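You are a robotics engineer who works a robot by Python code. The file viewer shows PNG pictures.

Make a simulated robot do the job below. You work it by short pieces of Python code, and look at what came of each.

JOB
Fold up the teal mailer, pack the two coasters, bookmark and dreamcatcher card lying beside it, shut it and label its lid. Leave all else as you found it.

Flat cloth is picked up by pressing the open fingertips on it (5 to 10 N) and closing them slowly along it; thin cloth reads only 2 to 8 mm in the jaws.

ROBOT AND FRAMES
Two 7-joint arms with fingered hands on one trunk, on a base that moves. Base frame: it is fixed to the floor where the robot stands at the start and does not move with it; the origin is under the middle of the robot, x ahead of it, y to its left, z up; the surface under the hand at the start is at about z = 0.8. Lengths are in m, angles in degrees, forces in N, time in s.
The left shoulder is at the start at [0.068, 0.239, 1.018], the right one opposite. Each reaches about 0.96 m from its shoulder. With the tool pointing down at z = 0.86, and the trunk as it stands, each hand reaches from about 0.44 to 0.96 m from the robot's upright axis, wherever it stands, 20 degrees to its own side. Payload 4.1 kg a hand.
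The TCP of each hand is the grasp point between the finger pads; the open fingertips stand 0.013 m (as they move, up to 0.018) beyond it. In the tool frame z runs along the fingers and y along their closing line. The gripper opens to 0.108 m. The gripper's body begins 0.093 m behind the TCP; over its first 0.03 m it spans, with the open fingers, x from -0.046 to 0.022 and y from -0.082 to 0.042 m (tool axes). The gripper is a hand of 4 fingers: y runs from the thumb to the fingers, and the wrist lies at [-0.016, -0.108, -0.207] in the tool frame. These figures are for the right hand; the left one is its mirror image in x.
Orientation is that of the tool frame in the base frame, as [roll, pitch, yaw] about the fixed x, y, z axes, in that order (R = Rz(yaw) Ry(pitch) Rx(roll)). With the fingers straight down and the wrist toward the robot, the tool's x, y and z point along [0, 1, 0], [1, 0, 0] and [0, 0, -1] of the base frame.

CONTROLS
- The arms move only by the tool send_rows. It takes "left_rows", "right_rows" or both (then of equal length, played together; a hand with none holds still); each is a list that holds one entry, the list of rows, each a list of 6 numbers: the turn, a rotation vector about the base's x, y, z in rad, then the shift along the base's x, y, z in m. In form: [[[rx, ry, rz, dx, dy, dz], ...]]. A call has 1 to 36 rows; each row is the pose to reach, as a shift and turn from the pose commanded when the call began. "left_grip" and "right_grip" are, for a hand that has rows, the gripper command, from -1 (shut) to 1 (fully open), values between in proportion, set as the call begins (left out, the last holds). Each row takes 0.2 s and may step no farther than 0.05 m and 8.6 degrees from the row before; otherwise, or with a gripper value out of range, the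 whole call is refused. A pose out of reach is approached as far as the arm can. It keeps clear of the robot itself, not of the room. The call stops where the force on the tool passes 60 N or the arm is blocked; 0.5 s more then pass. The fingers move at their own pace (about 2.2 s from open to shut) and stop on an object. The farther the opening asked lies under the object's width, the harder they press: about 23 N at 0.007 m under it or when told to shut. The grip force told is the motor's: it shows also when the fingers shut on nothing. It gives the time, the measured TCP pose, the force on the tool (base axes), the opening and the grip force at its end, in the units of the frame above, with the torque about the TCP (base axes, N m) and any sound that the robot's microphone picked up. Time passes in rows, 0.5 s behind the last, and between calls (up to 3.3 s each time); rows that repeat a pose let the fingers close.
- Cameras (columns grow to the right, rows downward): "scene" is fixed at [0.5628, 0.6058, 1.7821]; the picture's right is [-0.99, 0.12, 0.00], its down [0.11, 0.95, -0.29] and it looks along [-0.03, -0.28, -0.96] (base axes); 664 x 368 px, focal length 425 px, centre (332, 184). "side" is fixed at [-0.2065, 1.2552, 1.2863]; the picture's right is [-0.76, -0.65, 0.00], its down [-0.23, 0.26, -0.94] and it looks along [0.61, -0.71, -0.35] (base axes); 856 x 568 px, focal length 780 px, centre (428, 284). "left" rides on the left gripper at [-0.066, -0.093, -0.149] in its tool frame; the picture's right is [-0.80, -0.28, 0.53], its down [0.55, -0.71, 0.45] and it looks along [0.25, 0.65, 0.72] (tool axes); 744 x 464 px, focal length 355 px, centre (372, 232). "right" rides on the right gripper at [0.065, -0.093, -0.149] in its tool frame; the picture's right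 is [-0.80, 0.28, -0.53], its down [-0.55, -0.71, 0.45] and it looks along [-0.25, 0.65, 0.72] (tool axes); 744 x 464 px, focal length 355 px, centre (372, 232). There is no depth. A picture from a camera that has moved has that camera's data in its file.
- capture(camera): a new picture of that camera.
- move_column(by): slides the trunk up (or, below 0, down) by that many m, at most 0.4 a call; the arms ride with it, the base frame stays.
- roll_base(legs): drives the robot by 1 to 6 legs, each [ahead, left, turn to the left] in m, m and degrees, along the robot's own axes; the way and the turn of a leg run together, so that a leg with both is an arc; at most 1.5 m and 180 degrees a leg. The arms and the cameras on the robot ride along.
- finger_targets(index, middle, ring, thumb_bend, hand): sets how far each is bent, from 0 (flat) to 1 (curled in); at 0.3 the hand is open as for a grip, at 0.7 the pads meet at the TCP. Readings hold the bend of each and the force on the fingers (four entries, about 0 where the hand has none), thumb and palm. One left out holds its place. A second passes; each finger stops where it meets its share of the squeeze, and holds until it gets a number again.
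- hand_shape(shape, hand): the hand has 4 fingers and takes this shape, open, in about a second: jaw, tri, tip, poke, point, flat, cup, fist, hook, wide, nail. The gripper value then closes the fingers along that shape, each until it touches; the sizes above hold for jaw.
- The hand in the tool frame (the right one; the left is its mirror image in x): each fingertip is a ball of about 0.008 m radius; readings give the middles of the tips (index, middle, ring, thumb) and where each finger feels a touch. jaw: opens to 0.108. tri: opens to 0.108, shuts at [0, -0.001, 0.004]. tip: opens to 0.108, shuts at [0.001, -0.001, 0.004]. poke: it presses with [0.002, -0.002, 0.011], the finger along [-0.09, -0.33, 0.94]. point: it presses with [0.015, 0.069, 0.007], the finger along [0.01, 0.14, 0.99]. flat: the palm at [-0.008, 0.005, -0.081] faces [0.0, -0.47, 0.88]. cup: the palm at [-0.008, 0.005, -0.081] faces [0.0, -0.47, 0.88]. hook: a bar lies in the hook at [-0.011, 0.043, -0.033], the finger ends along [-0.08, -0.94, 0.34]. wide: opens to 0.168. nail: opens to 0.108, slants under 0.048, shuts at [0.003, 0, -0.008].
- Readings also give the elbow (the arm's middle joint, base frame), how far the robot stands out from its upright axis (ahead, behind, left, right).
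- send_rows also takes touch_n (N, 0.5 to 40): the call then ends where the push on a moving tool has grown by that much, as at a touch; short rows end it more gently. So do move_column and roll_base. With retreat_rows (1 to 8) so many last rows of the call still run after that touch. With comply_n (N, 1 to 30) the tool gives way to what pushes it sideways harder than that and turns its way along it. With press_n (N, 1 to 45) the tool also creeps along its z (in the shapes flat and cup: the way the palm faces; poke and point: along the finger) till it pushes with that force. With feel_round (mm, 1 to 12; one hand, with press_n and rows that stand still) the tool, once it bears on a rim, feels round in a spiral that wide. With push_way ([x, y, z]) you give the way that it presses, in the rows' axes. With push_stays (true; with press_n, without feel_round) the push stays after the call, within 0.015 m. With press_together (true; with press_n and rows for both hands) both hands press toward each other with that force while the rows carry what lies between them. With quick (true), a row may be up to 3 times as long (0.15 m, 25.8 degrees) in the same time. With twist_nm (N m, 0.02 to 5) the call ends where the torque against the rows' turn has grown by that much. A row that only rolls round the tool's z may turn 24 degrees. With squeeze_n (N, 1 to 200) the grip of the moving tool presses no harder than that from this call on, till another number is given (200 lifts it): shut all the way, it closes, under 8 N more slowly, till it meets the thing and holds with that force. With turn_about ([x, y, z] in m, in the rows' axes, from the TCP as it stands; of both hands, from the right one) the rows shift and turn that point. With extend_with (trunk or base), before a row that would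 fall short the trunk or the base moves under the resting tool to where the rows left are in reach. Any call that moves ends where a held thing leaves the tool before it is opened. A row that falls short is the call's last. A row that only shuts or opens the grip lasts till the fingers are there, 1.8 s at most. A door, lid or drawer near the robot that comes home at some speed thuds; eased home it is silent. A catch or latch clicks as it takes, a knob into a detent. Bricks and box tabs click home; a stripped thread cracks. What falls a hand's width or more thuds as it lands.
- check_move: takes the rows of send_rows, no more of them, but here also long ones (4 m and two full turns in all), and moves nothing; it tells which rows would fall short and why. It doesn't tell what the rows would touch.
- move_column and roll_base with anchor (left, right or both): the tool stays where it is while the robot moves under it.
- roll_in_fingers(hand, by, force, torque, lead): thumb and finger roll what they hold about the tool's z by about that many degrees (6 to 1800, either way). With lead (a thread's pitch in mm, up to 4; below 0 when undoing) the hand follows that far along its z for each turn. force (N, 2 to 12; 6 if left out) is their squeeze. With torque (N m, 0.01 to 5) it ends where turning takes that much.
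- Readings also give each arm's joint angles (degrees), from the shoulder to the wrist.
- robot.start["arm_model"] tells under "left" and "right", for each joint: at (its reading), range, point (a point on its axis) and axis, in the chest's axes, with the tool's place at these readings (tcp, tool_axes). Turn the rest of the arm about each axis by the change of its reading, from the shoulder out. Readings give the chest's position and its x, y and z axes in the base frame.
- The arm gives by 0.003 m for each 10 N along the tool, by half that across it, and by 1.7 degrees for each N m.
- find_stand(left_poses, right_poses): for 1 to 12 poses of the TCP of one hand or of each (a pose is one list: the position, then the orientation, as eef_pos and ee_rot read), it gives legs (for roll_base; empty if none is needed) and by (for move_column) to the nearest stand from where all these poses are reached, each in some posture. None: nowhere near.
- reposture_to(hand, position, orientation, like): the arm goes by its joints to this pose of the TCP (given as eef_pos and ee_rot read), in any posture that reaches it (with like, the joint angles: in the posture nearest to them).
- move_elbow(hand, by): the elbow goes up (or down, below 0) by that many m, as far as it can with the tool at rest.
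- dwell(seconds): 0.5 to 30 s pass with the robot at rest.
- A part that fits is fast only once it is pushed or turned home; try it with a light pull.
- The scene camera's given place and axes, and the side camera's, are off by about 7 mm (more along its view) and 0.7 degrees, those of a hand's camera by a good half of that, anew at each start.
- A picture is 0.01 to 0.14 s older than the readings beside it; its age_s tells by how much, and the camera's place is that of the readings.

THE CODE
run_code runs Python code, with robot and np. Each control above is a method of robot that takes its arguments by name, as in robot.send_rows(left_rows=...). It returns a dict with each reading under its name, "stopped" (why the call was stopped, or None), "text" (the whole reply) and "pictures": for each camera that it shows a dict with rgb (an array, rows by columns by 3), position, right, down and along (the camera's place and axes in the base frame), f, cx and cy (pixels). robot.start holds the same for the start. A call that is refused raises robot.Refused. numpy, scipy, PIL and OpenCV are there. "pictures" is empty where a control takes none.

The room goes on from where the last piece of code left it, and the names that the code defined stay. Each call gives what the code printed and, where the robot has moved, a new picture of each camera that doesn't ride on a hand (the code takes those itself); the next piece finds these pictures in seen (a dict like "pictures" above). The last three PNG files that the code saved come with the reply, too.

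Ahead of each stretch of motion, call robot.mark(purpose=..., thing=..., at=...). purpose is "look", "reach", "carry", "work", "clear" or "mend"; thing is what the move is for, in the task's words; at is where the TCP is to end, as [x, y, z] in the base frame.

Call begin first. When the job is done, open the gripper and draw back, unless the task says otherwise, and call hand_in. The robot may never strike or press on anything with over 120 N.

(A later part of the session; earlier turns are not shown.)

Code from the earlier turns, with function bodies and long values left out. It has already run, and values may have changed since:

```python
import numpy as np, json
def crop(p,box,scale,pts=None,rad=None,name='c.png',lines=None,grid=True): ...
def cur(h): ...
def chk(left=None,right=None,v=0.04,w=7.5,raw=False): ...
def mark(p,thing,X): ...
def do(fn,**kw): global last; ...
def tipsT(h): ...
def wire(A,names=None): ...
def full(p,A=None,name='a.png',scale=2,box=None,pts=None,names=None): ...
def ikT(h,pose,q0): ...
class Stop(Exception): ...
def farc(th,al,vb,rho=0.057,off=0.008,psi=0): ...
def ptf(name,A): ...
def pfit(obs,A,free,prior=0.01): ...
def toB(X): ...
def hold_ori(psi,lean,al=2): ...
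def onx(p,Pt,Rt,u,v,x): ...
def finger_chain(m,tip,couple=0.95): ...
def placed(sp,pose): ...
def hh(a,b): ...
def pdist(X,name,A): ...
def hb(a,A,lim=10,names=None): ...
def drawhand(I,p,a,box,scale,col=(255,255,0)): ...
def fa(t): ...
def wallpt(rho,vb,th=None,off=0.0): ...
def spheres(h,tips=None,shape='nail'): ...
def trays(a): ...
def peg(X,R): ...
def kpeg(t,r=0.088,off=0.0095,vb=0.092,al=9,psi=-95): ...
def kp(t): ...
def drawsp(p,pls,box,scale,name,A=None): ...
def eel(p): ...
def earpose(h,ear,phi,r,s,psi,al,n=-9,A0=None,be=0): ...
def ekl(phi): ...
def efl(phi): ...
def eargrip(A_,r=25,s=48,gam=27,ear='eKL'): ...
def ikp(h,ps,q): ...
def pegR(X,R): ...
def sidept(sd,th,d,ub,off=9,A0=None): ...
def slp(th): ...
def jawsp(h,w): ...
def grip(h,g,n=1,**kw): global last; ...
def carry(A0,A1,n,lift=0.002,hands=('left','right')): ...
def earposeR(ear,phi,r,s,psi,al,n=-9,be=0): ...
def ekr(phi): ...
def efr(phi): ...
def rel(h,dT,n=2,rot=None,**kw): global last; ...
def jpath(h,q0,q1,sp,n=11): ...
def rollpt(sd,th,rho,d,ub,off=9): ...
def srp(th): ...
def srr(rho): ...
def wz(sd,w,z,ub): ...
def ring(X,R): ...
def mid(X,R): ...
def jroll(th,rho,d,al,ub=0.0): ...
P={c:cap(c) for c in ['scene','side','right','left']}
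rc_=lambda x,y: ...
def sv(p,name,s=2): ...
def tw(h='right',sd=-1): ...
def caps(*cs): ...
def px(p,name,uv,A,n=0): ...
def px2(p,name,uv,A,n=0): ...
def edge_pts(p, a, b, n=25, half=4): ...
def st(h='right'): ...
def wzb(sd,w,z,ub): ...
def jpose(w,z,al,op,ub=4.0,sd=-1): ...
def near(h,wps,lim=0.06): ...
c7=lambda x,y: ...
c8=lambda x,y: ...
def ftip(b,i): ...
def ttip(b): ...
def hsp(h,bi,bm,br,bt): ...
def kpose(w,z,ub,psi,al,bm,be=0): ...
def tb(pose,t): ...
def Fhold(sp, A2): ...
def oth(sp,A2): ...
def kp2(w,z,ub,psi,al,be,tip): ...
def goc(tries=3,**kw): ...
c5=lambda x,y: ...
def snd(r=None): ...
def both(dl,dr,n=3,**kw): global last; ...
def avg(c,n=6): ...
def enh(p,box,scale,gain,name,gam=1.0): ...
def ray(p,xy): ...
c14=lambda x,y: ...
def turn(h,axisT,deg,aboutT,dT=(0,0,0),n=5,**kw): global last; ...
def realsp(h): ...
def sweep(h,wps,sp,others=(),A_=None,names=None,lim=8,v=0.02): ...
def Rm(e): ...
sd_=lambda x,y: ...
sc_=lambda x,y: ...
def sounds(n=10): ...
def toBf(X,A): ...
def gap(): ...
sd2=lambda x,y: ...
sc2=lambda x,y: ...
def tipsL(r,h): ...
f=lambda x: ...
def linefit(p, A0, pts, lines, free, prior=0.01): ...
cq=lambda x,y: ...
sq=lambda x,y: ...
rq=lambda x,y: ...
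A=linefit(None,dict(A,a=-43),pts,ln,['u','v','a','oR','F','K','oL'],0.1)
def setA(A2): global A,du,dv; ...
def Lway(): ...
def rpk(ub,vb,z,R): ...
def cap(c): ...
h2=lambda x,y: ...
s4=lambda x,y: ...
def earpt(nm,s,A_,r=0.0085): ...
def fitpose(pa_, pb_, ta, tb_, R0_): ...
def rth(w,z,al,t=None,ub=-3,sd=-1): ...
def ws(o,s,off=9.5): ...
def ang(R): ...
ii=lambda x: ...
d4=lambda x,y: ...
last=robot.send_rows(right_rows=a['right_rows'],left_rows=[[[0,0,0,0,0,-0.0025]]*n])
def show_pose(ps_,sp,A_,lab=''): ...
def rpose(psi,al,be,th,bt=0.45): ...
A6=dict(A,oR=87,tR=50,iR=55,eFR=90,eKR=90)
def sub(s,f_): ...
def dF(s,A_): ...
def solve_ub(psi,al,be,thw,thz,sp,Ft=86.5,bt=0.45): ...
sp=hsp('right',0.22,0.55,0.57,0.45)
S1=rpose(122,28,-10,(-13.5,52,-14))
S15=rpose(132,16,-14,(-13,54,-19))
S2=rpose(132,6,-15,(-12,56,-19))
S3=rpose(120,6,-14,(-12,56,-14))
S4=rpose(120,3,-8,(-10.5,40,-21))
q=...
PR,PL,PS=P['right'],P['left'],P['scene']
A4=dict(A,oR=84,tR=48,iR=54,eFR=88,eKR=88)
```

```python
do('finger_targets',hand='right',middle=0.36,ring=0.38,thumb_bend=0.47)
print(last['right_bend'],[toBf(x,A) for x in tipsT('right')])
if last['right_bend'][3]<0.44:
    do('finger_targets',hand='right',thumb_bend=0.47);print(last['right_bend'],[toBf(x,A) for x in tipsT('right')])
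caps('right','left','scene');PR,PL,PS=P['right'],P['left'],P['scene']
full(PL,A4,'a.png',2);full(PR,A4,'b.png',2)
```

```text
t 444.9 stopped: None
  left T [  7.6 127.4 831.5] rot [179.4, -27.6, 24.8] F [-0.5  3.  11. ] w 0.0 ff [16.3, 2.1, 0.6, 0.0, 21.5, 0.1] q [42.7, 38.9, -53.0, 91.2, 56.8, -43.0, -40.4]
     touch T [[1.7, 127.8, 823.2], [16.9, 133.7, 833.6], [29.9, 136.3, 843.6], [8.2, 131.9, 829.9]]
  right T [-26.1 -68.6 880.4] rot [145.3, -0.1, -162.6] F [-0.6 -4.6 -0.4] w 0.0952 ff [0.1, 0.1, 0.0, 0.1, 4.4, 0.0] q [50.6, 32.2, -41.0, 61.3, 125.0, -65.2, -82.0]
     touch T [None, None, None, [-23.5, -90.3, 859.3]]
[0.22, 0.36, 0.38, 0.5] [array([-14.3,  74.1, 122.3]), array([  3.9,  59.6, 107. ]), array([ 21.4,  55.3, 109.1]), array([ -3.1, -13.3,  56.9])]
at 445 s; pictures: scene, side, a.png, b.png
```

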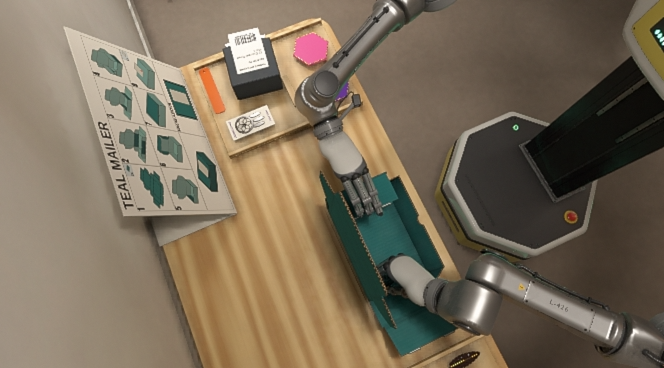

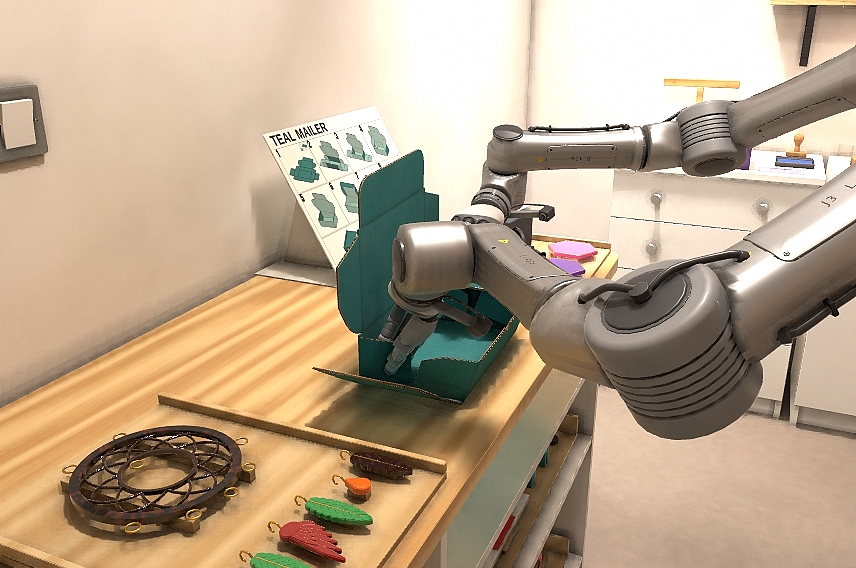

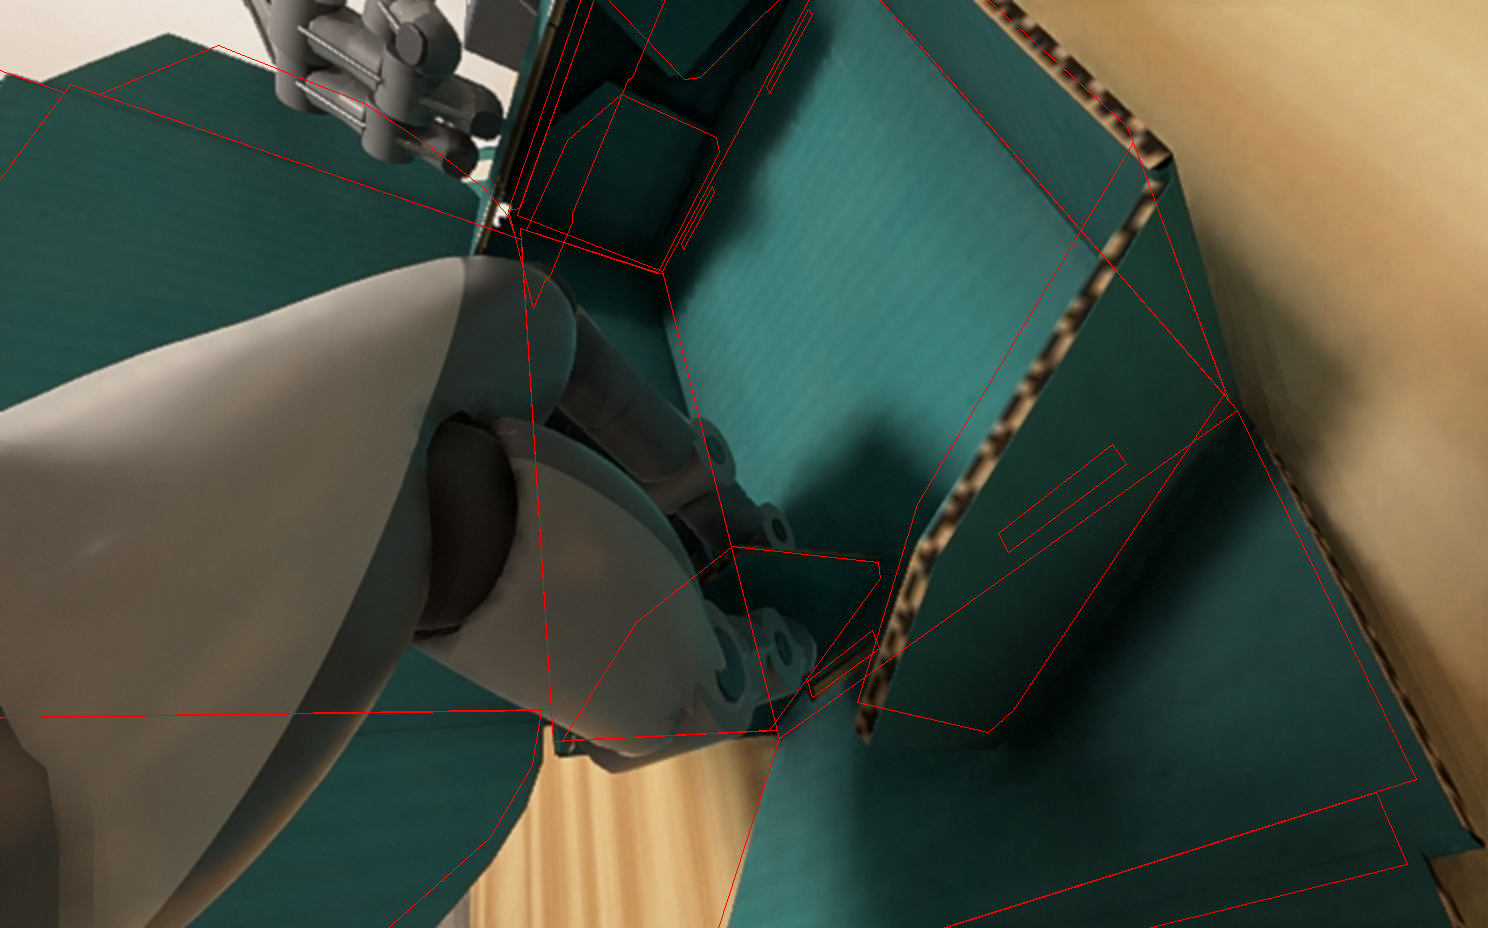

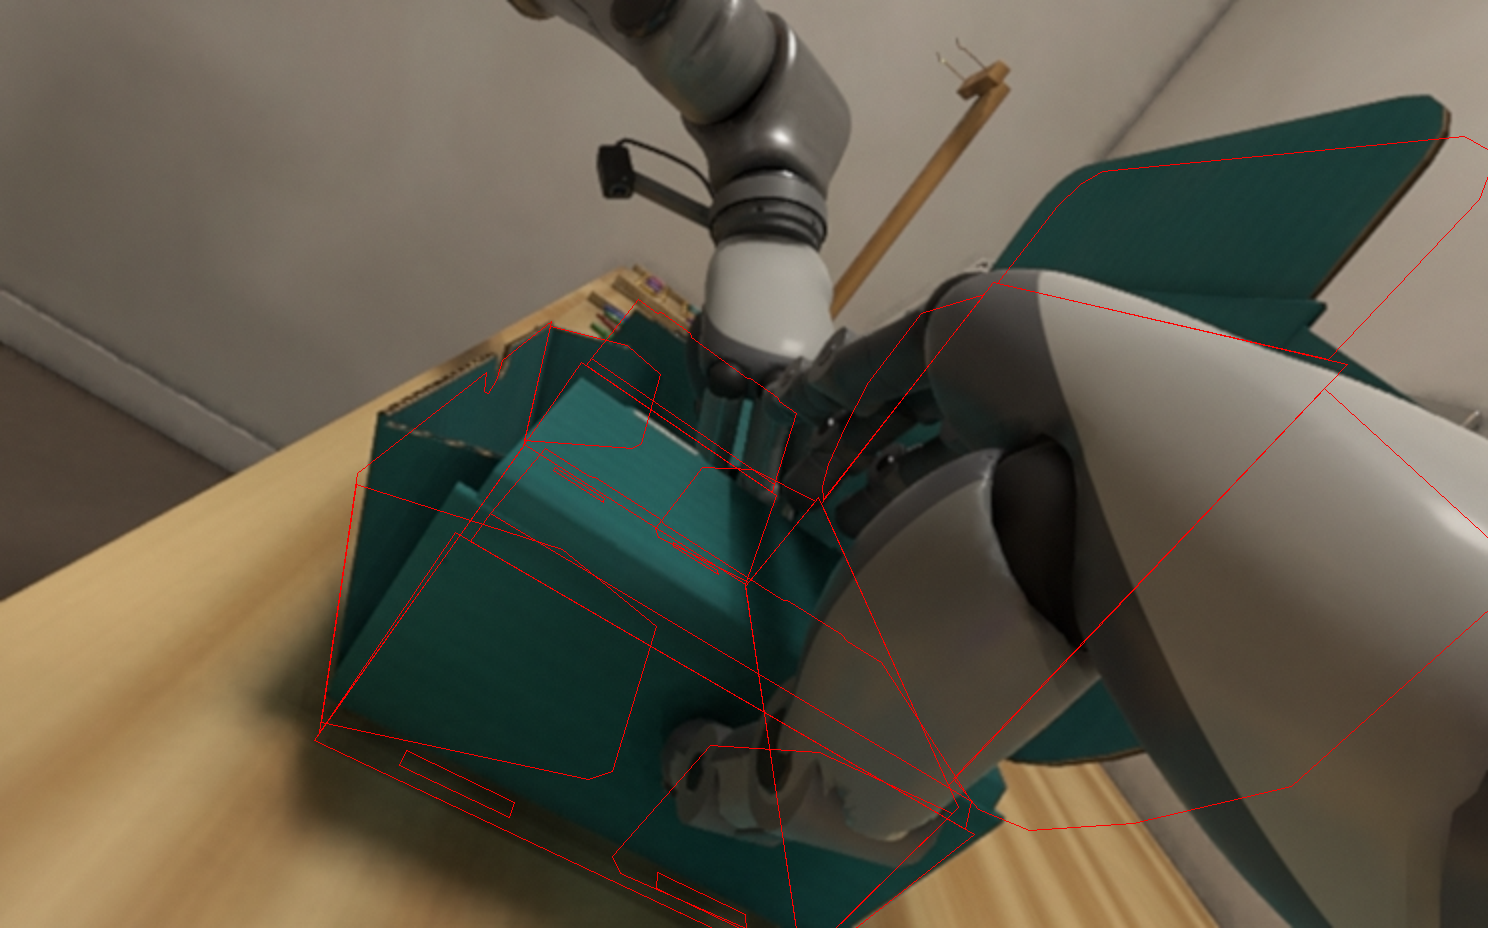

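```python
caps('right','left','scene');PR,PL,PS=P['right'],P['left'],P['scene']
enh(PR,(130,150,530,464),3,1.6,'b.png',0.8);enh(PL,(150,0,500,400),3,2.0,'a.png',0.8);full(PS,None,'c.png',4,box=(250,100,500,360))
```

```text
at 445 s; pictures: b.png, a.png, c.png
```

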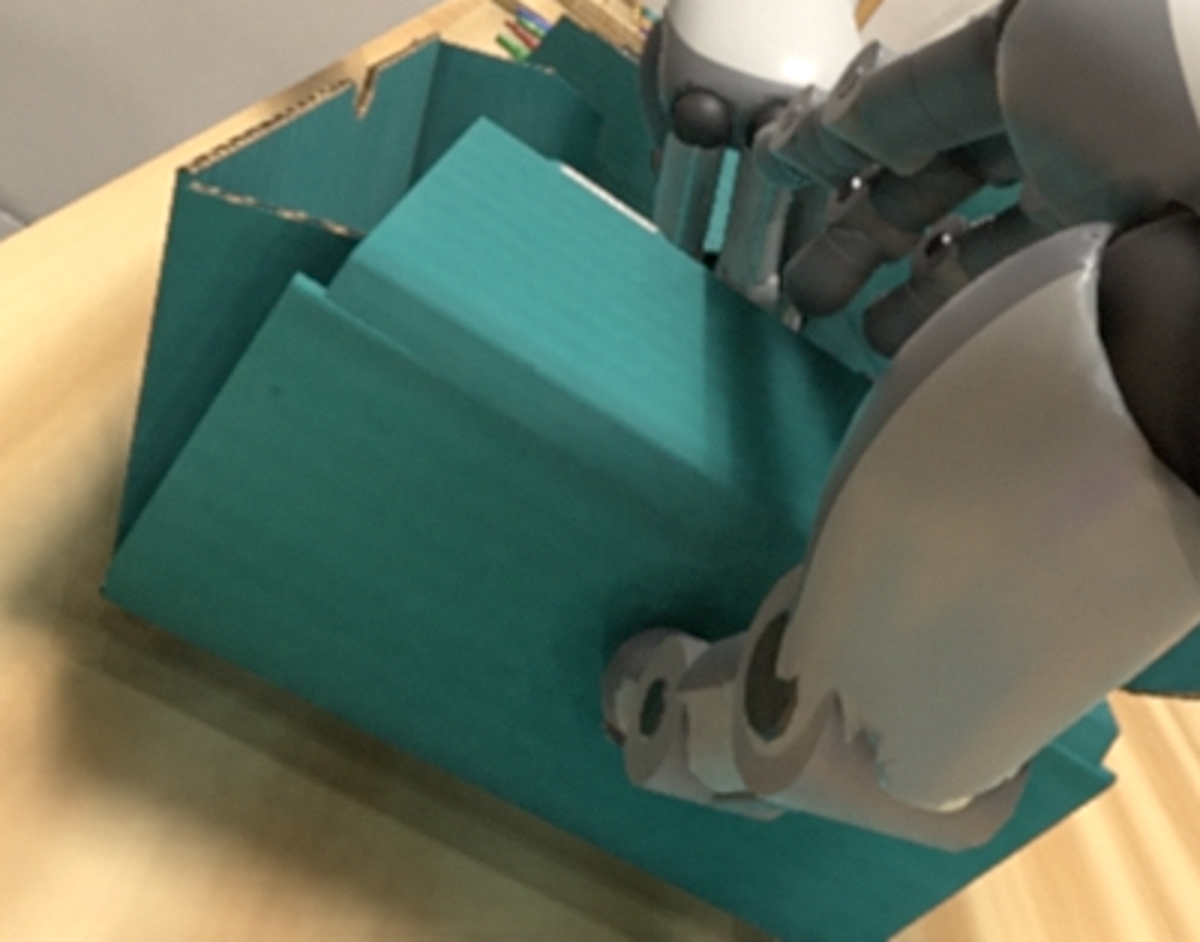

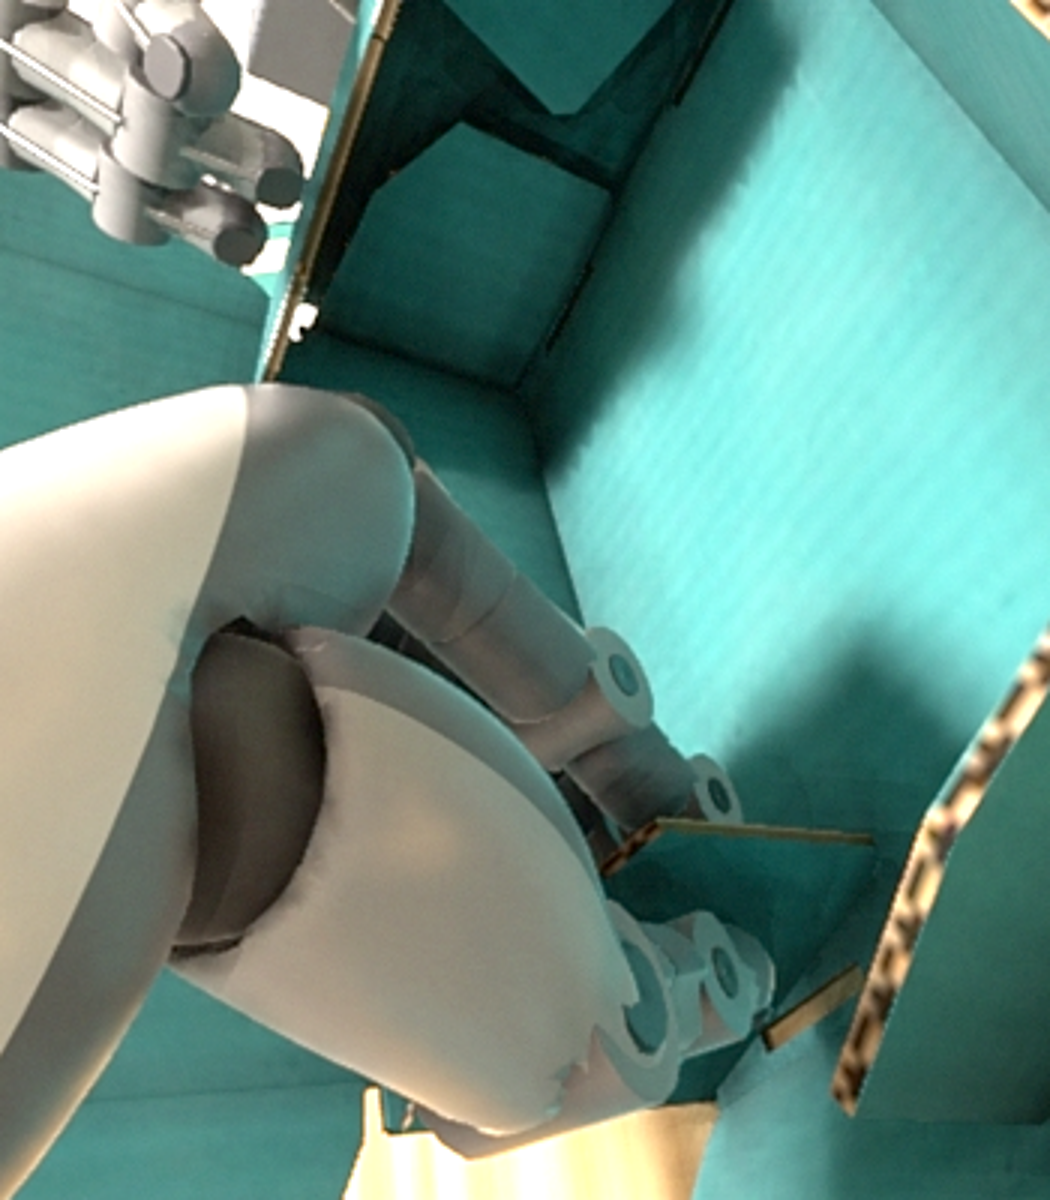

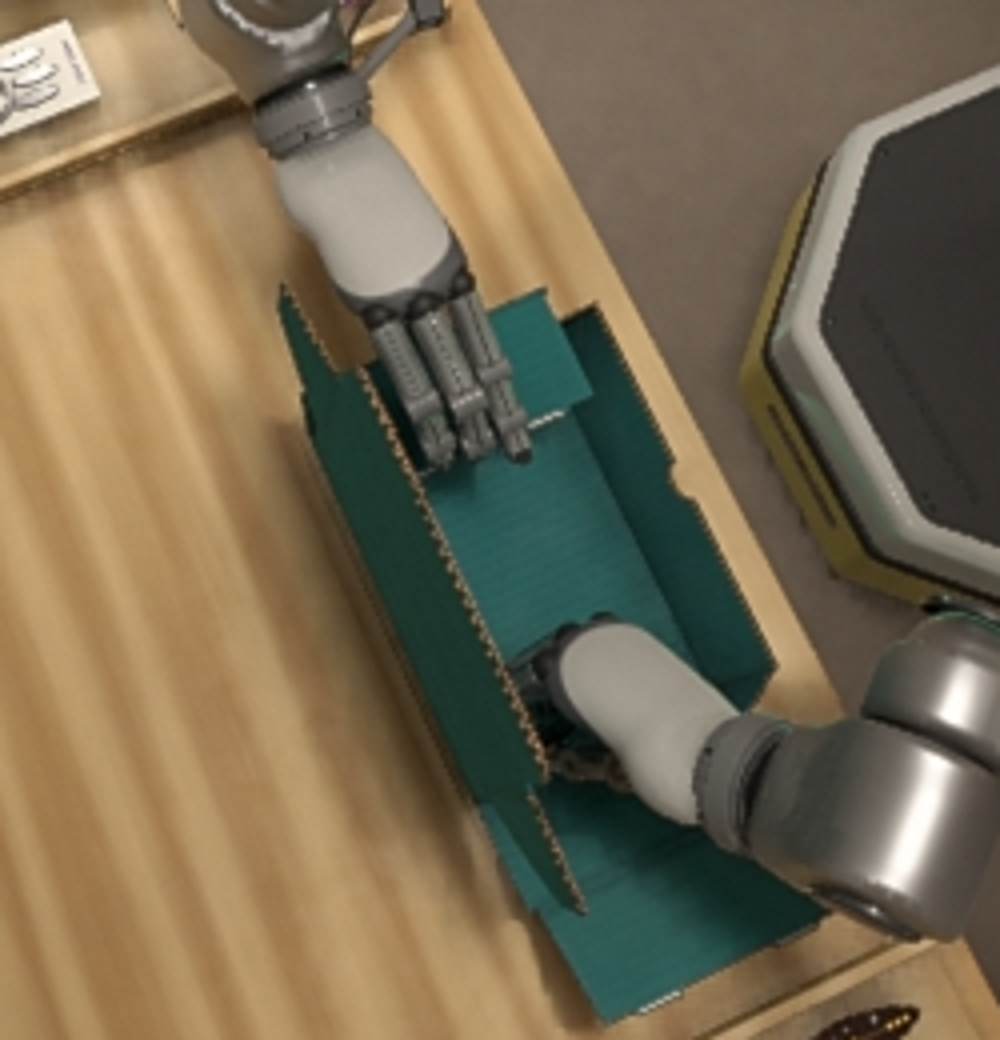

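```python
caps('scene','side','left','right')
crop(P['scene'],(200,60,470,330),3,None,0.008,'a.png',None)
full(P['right'],None,'b.png',2)
full(P['left'],None,'c.png',2)
print(last['text'])
```

```text
time: 444.9
left_eef_pos: [0.4345, 0.5757, 0.8315]
left_ee_rot: [179.4, -27.6, 24.8]
left_contact_force: [-1.3, 2.7, 11.0]
left_mean force: [-1.86, 2.38, 10.02]
left_wrist_torque: [-0.06, -0.04, 0.11]
left_gripper_width: 0.0
left_gripper_force: 22.9
left_shape: jaw
left_bend: [0.71, 0.71, 0.72, 0.66]
left_finger forces: [16.3, 2.1, 0.6, 0.0, 21.5, 0.1]
left_fingertips: [[-0.0085, 0.0028, 0.0034], [0.0094, 0.0023, 0.003], [0.0269, -0.0003, 0.0001], [-0.0011, -0.0108, 0.0029]]
left_touch: [[-0.009, -0.0013, 0.0047], [0.0099, -0.005, 0.0028], [0.0263, -0.0058, 0.0], [0.0004, -0.0044, 0.002]]
left_joint angles: [42.7, 38.9, -53.0, 91.2, 56.8, -43.0, -40.4]
left_elbow: [-0.0162, 0.7485, 1.0486]
right_eef_pos: [0.4591, 0.3784, 0.8804]
right_ee_rot: [145.3, -0.1, -162.6]
right_contact_force: [0.8, -4.6, -0.4]
right_mean force: [0.57, -2.93, -0.63]
right_wrist_torque: [-0.08, -0.01, -0.03]
right_gripper_width: 0.0952
right_gripper_force: 1.8
right_shape: fingers
right_bend: [0.22, 0.36, 0.38, 0.5]
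right_finger forces: [0.1, 0.1, 0.0, 0.1, 4.4, 0.0]
right_fingertips: [[0.0088, 0.074, -0.001], [-0.0095, 0.0535, 0.0033], [-0.027, 0.0513, -0.0008], [-0.0031, -0.035, 0.0027]]
right_touch: [-, -, -, [-0.0024, -0.0299, 0.005]]
right_joint angles: [50.6, 32.2, -41.0, 61.3, 125.0, -65.2, -82.0]
right_elbow: [0.2633, -0.0071, 1.0765]
trunk travel left (down, up): [-0.76, 0.18]
robot x, y, heading: [-0.2237, 0.2425, 16.9]
stands out: [0.759, 0.289, 0.508, 0.462]
chest position: [-0.2182, 0.2429, 1.2525]
chest axes: [[0.9574, 0.2887, -0.0035], [-0.2887, 0.9574, 0.0004], [0.0034, 0.0007, 1.0]]
at 445 s; pictures: a.png, b.png, c.png
```

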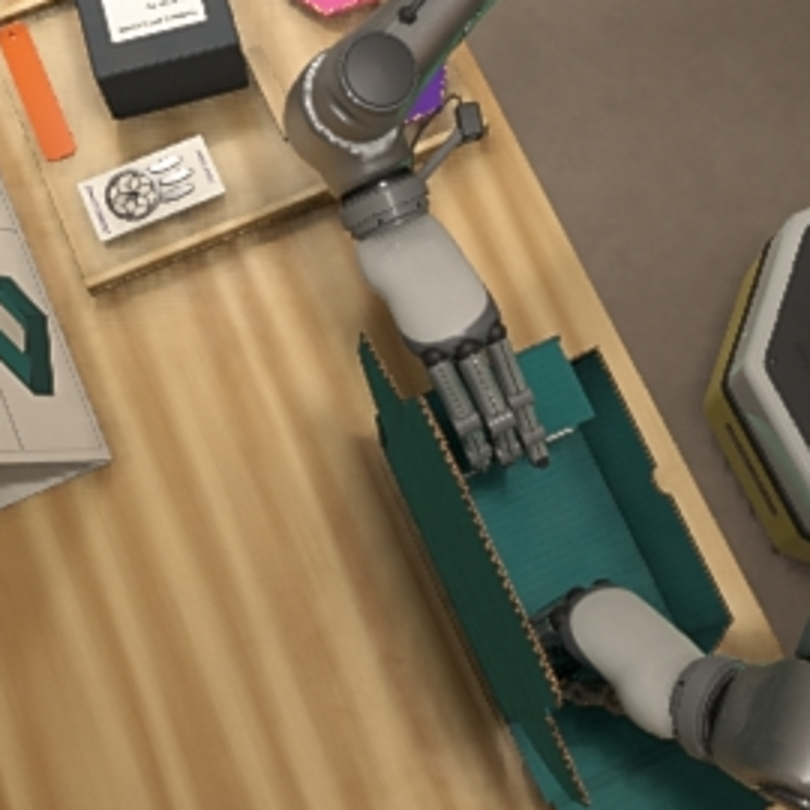

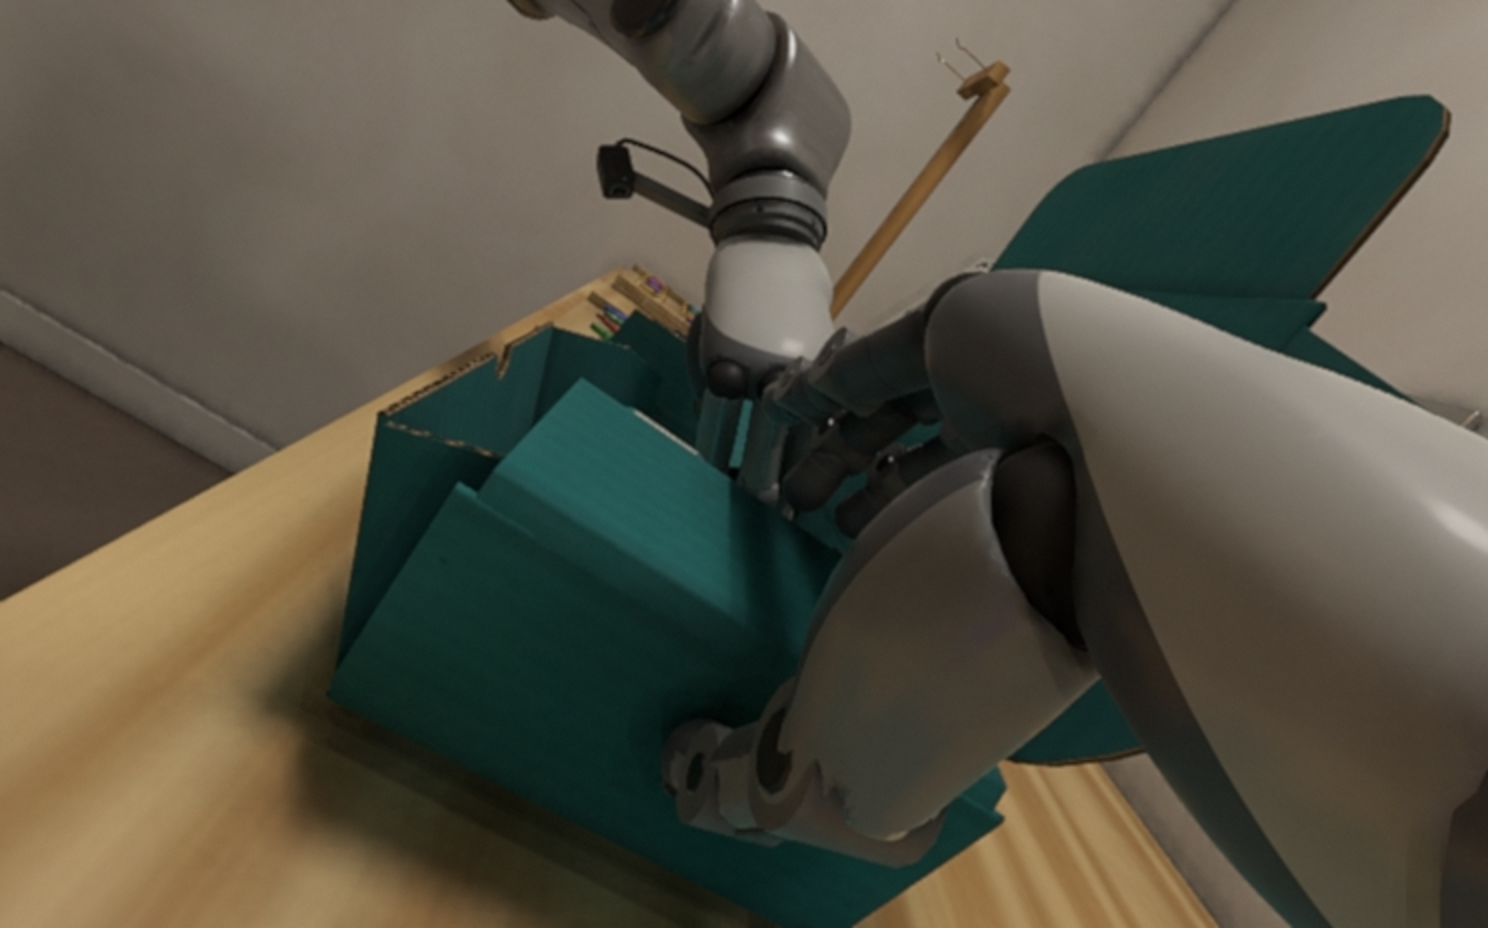

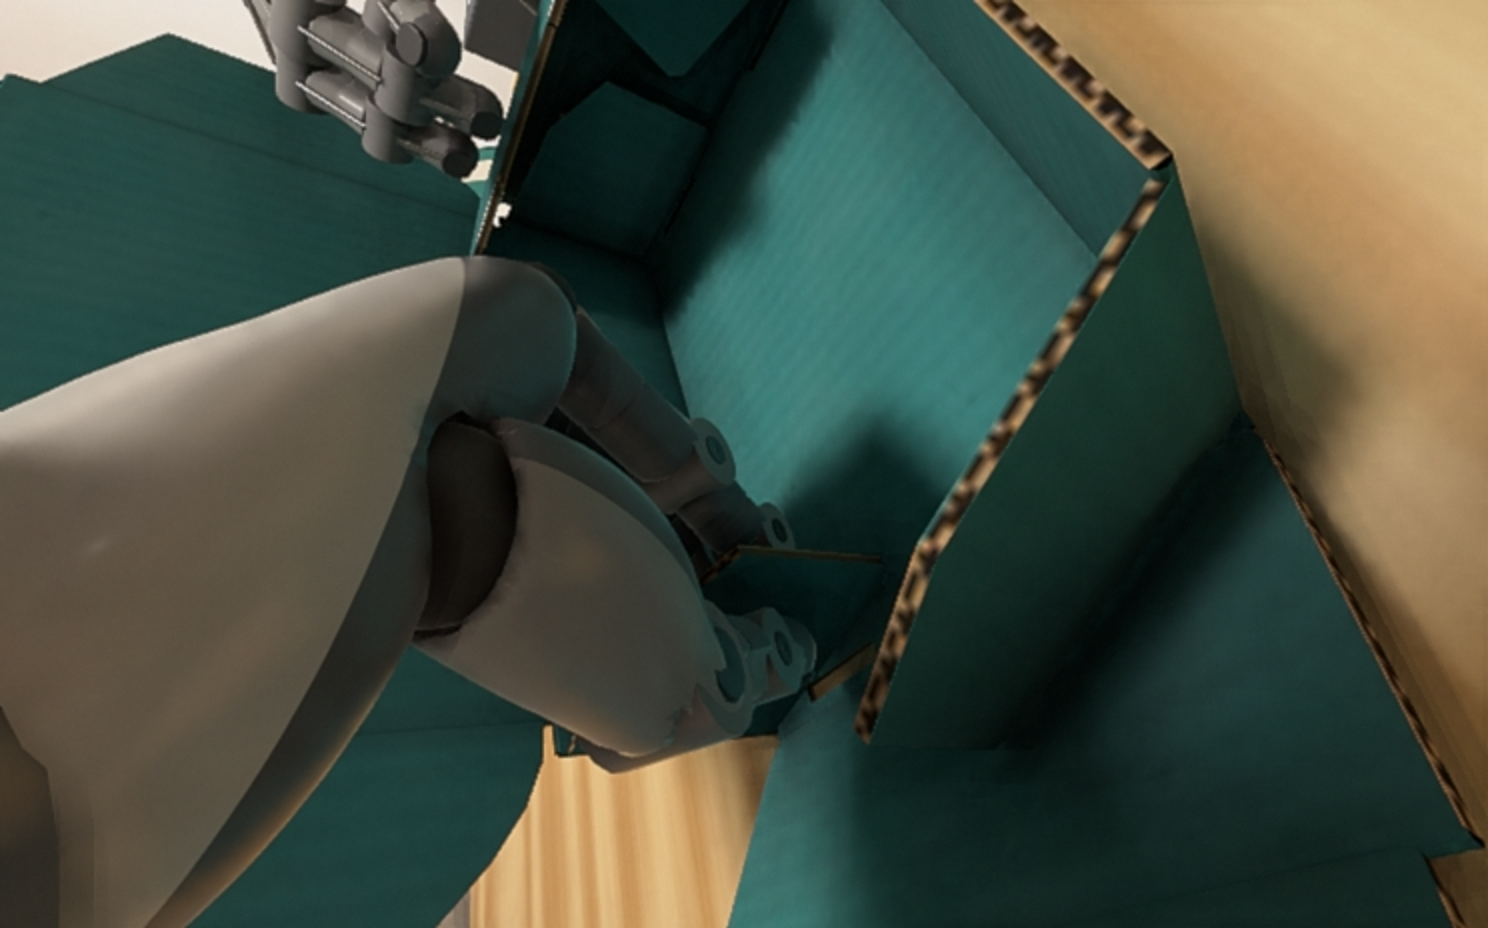

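```python
X,R=cur('right')
mark('mend','teal mailer',X+np.array([0,-0.002,-0.012]))
rel('right',(0,-0.002,-0.012),n=3)
st('right')
caps('scene','side','left','right')
full(P['right'],A,'b.png',2,names=['base','F','oR','K'])
crop(P['scene'],(250,100,450,330),4,None,0.008,'a.png',wire(A,['base','F','K','lid']))
full(P['left'],None,'c.png',2)
```

```text
t 446.0 stopped: None
  left T [  7.5 126.8 830.8] rot [179.5, -27.6, 24.7] F [ 0.3  1.5 10. ] w 0.0 ff [15.1, 2.8, 1.5, 0.1, 20.9, 0.1] q [42.7, 38.9, -53.1, 91.2, 56.8, -43.0, -40.5]
     touch T [[1.0, 128.0, 823.1], [17.0, 132.2, 832.1], [29.6, 135.9, 842.6], [8.3, 131.7, 829.0]]
  right T [-26.5 -69.7 867.5] rot [145.2, -0.1, -162.6] F [-0.3 -4.8 -0.6] w 0.0946 ff [0.0, 0.0, 0.1, 0.0, 4.2, 0.0] q [50.1, 31.3, -40.6, 59.4, 124.6, -66.0, -83.6]
     touch T [None, None, None, [-23.3, -90.7, 847.9]]
ff [0.0, 0.0, 0.1, 0.0, 4.2, 0.0] F [1.1, -4.7, -0.6] w 0.0946 [[np.float64(-14.7), np.float64(-39.8), np.float64(109.6)], [np.float64(4.1), np.float64(-53.7), np.float64(94.5)], [np.float64(20.9), np.float64(-58.6), np.float64(96.4)], [np.float64(-3.6), np.float64(-127.3), np.float64(44.3)]]
at 446 s; pictures: scene, side, b.png, a.png, c.png
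```

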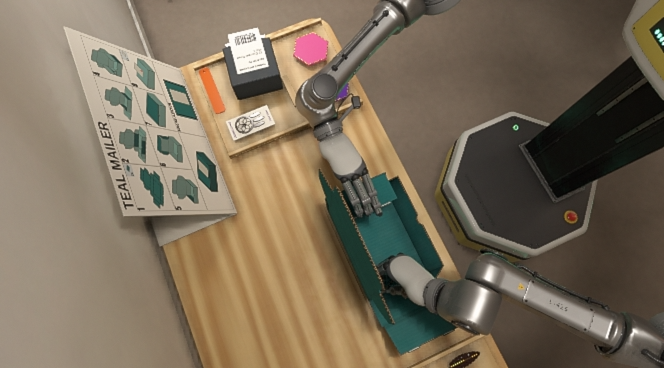

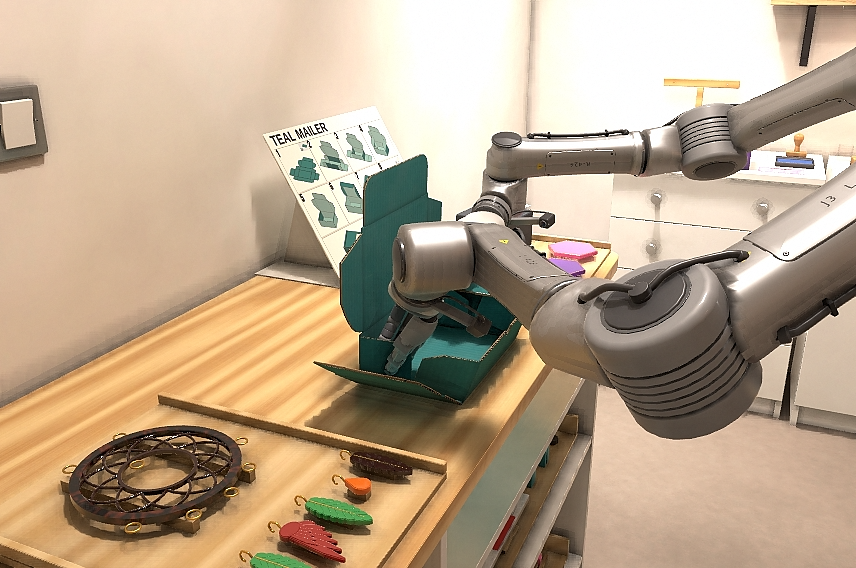

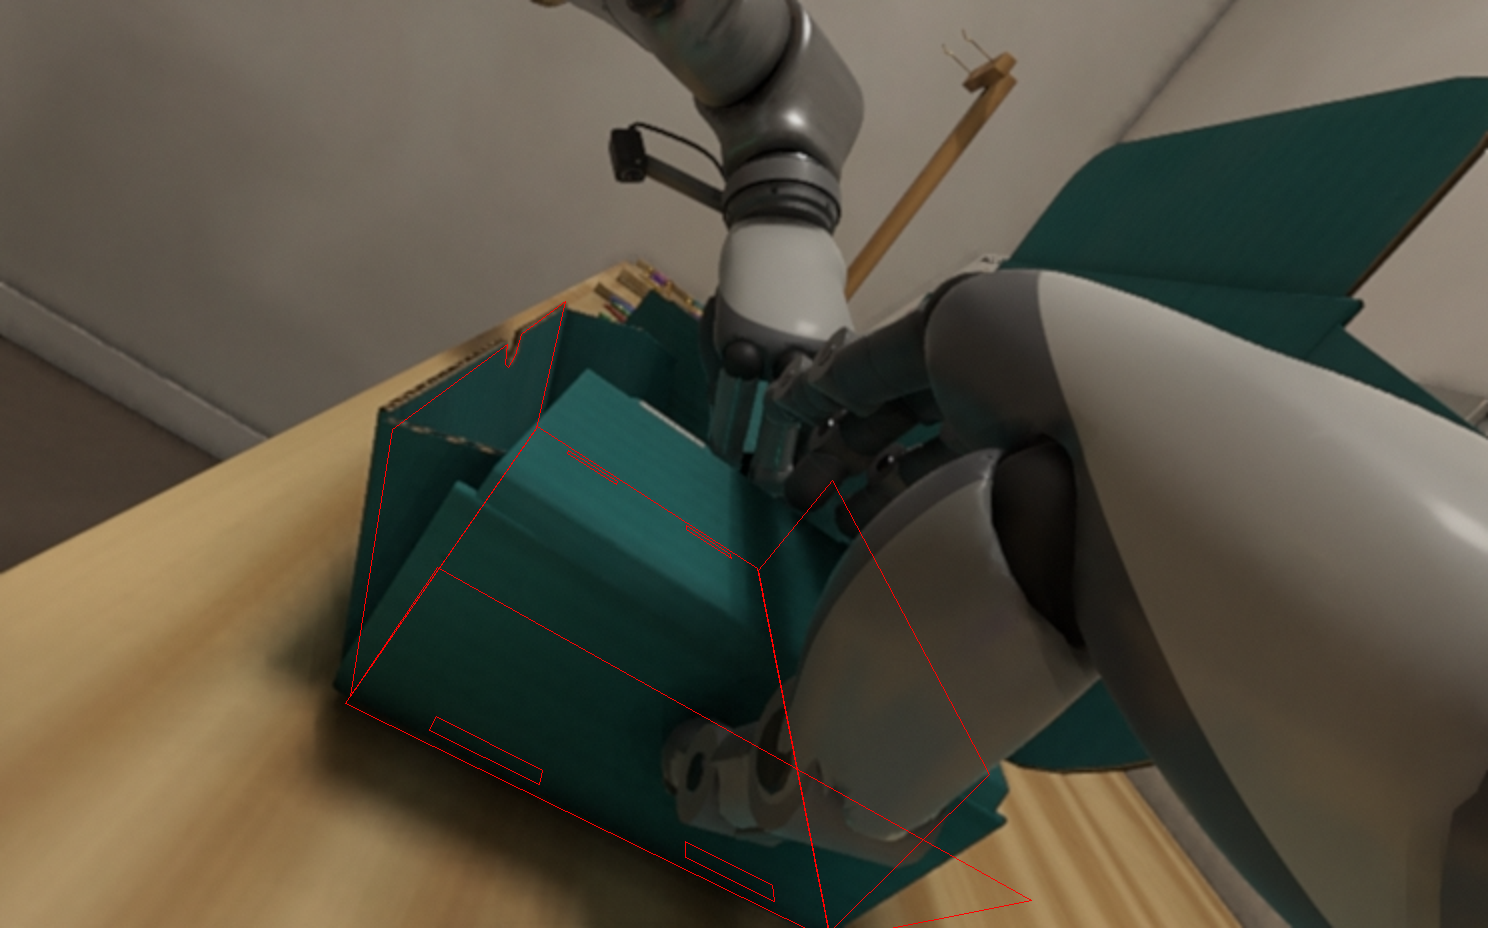

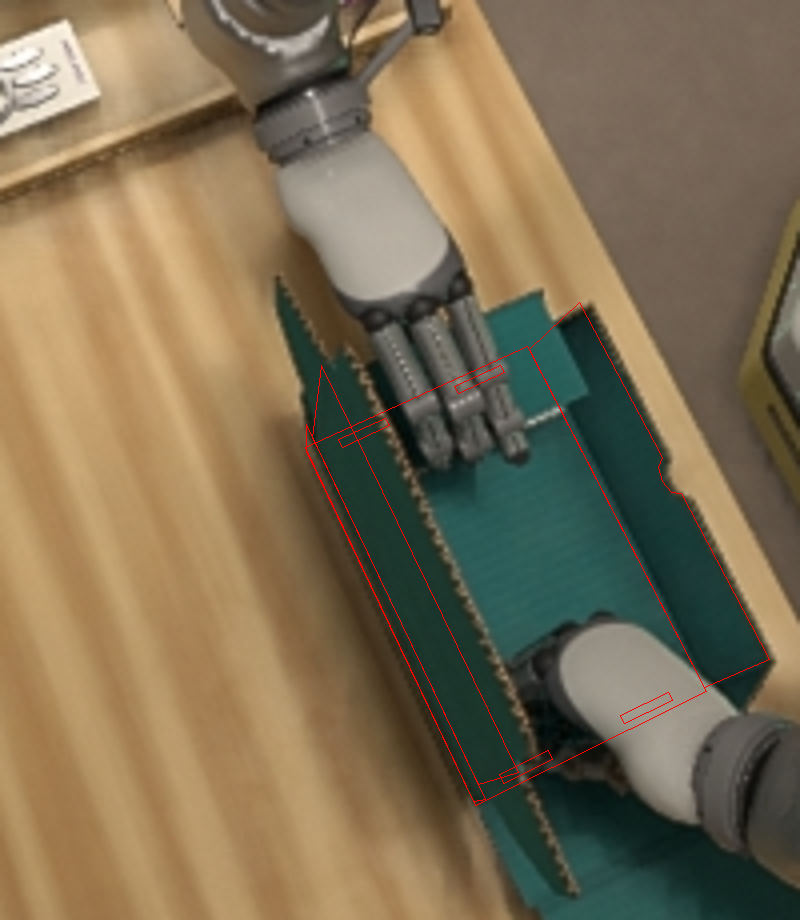

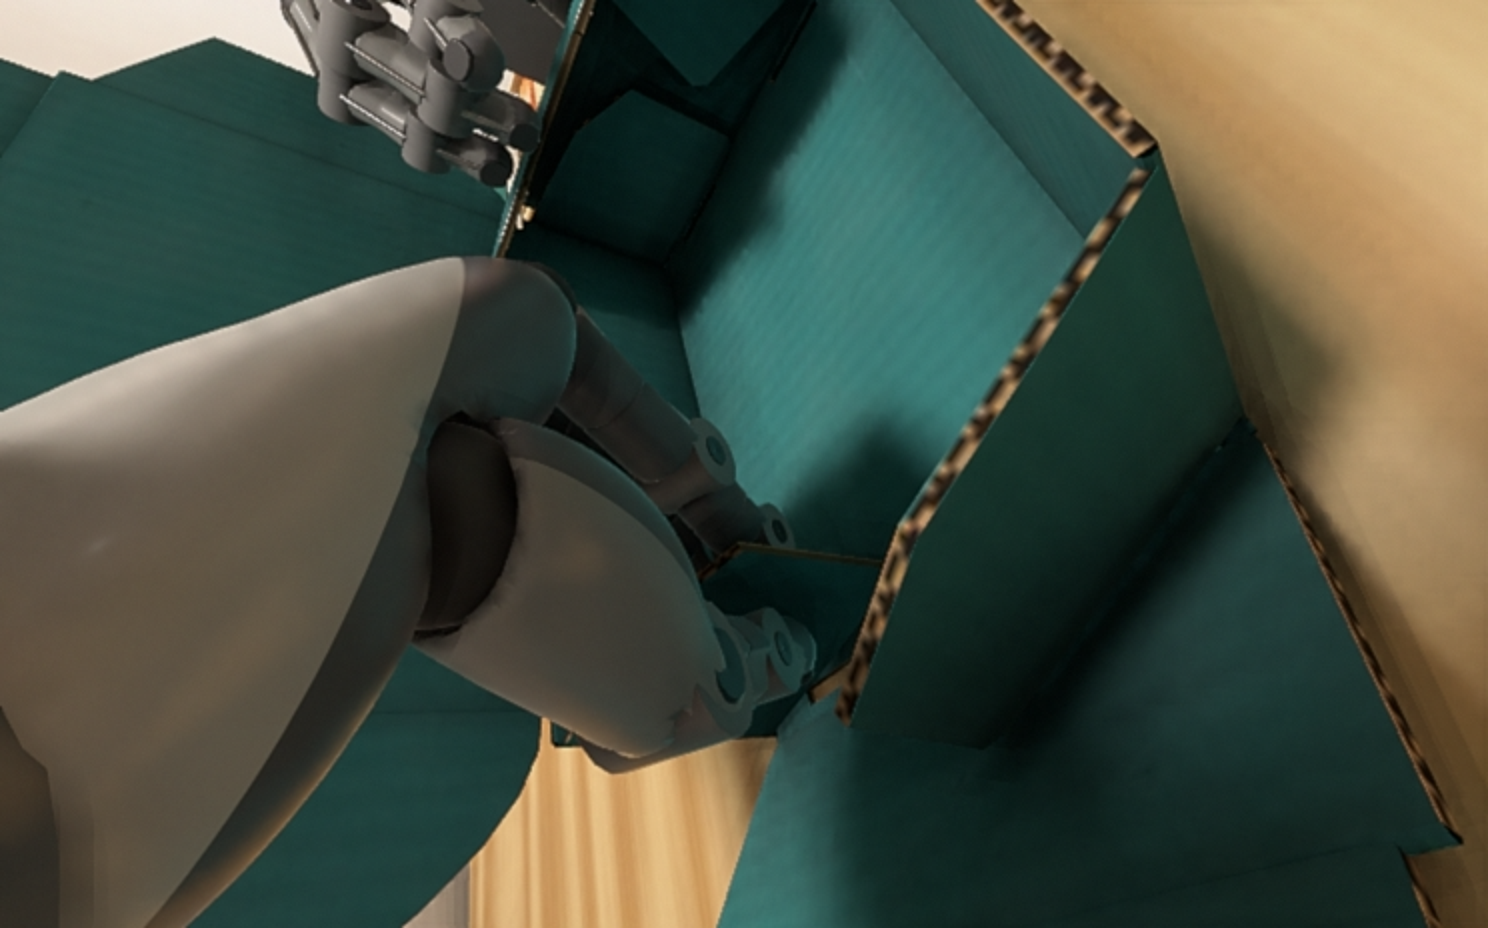

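```python
pr=P['right'];ps=P['scene']
A1=linefit(None,dict(A,oR=80),pts=[('base',(-74,-113),-1,h2(333,688),pr),('oR',(-74,-183),-1,h2(457,482),pr),('iR',(-67.5,-256.5),-1,h2(588,369),pr),('oR',(74,-183),-1,h2(1004,820),pr),('F',(-142.5,-110.5),0,h2(381,408),pr),('F',(-142.5,110.5),0,h2(565,303),pr),('K',(142.5,-110.5),0,h2(1003,770),pr),
 ('F',(-142.5,-110.5),0,s4(589,303),ps),('F',(-142.5,110.5),0,s4(774,660),ps),('iR',(-67.5,-256.5),-1,s4(588,394),ps),('oR',(-74,-183),-1,s4(541,290),ps),('tR',(-70.5,-190),-1,h2(479,493),pr),('lid',(287,-102.5),0,h2(1362,300),pr),('tuck',(349,80),0,s4(573,893),ps)],lines=[],free=['u','v','a','roll','F','oR','tR','iR','K','lid'],prior=0.05)
full(pr,A1,'b.png',2,names=['base','F','oR','K','tR','iR','eFR','lid','dR'])
print([toBf(x,A1) for x in tipsT('right')])
```

```text
{'u': np.float64(-24.8), 'v': np.float64(30.7), 'a': np.float64(-0.1), 'roll': np.float64(-1.0), 'F': np.float64(70.5), 'oR': np.float64(77.2), 'tR': np.float64(137.4), 'iR': np.float64(-51.0), 'K': np.float64(84.5), 'lid': np.float64(10.9)} res [ -1.7  -0.5   1.5   1.1  -0.4  -0.3   2.6  -0.1   0.4  -0.9  -0.9  -0.1
  -3.    2.1   0.2  -0.   -0.3   1.    0.3   0.4  -0.3  -0.7   0.1  -0.3
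  -0.8   0.5  -9.5 -44.8]
[array([-11. ,  70.8, 108.9]), array([ 8.2, 57.5, 93.5]), array([25. , 52.8, 95.4]), array([  1.7, -15.3,  42. ])]
at 446 s; pictures: b.png
```

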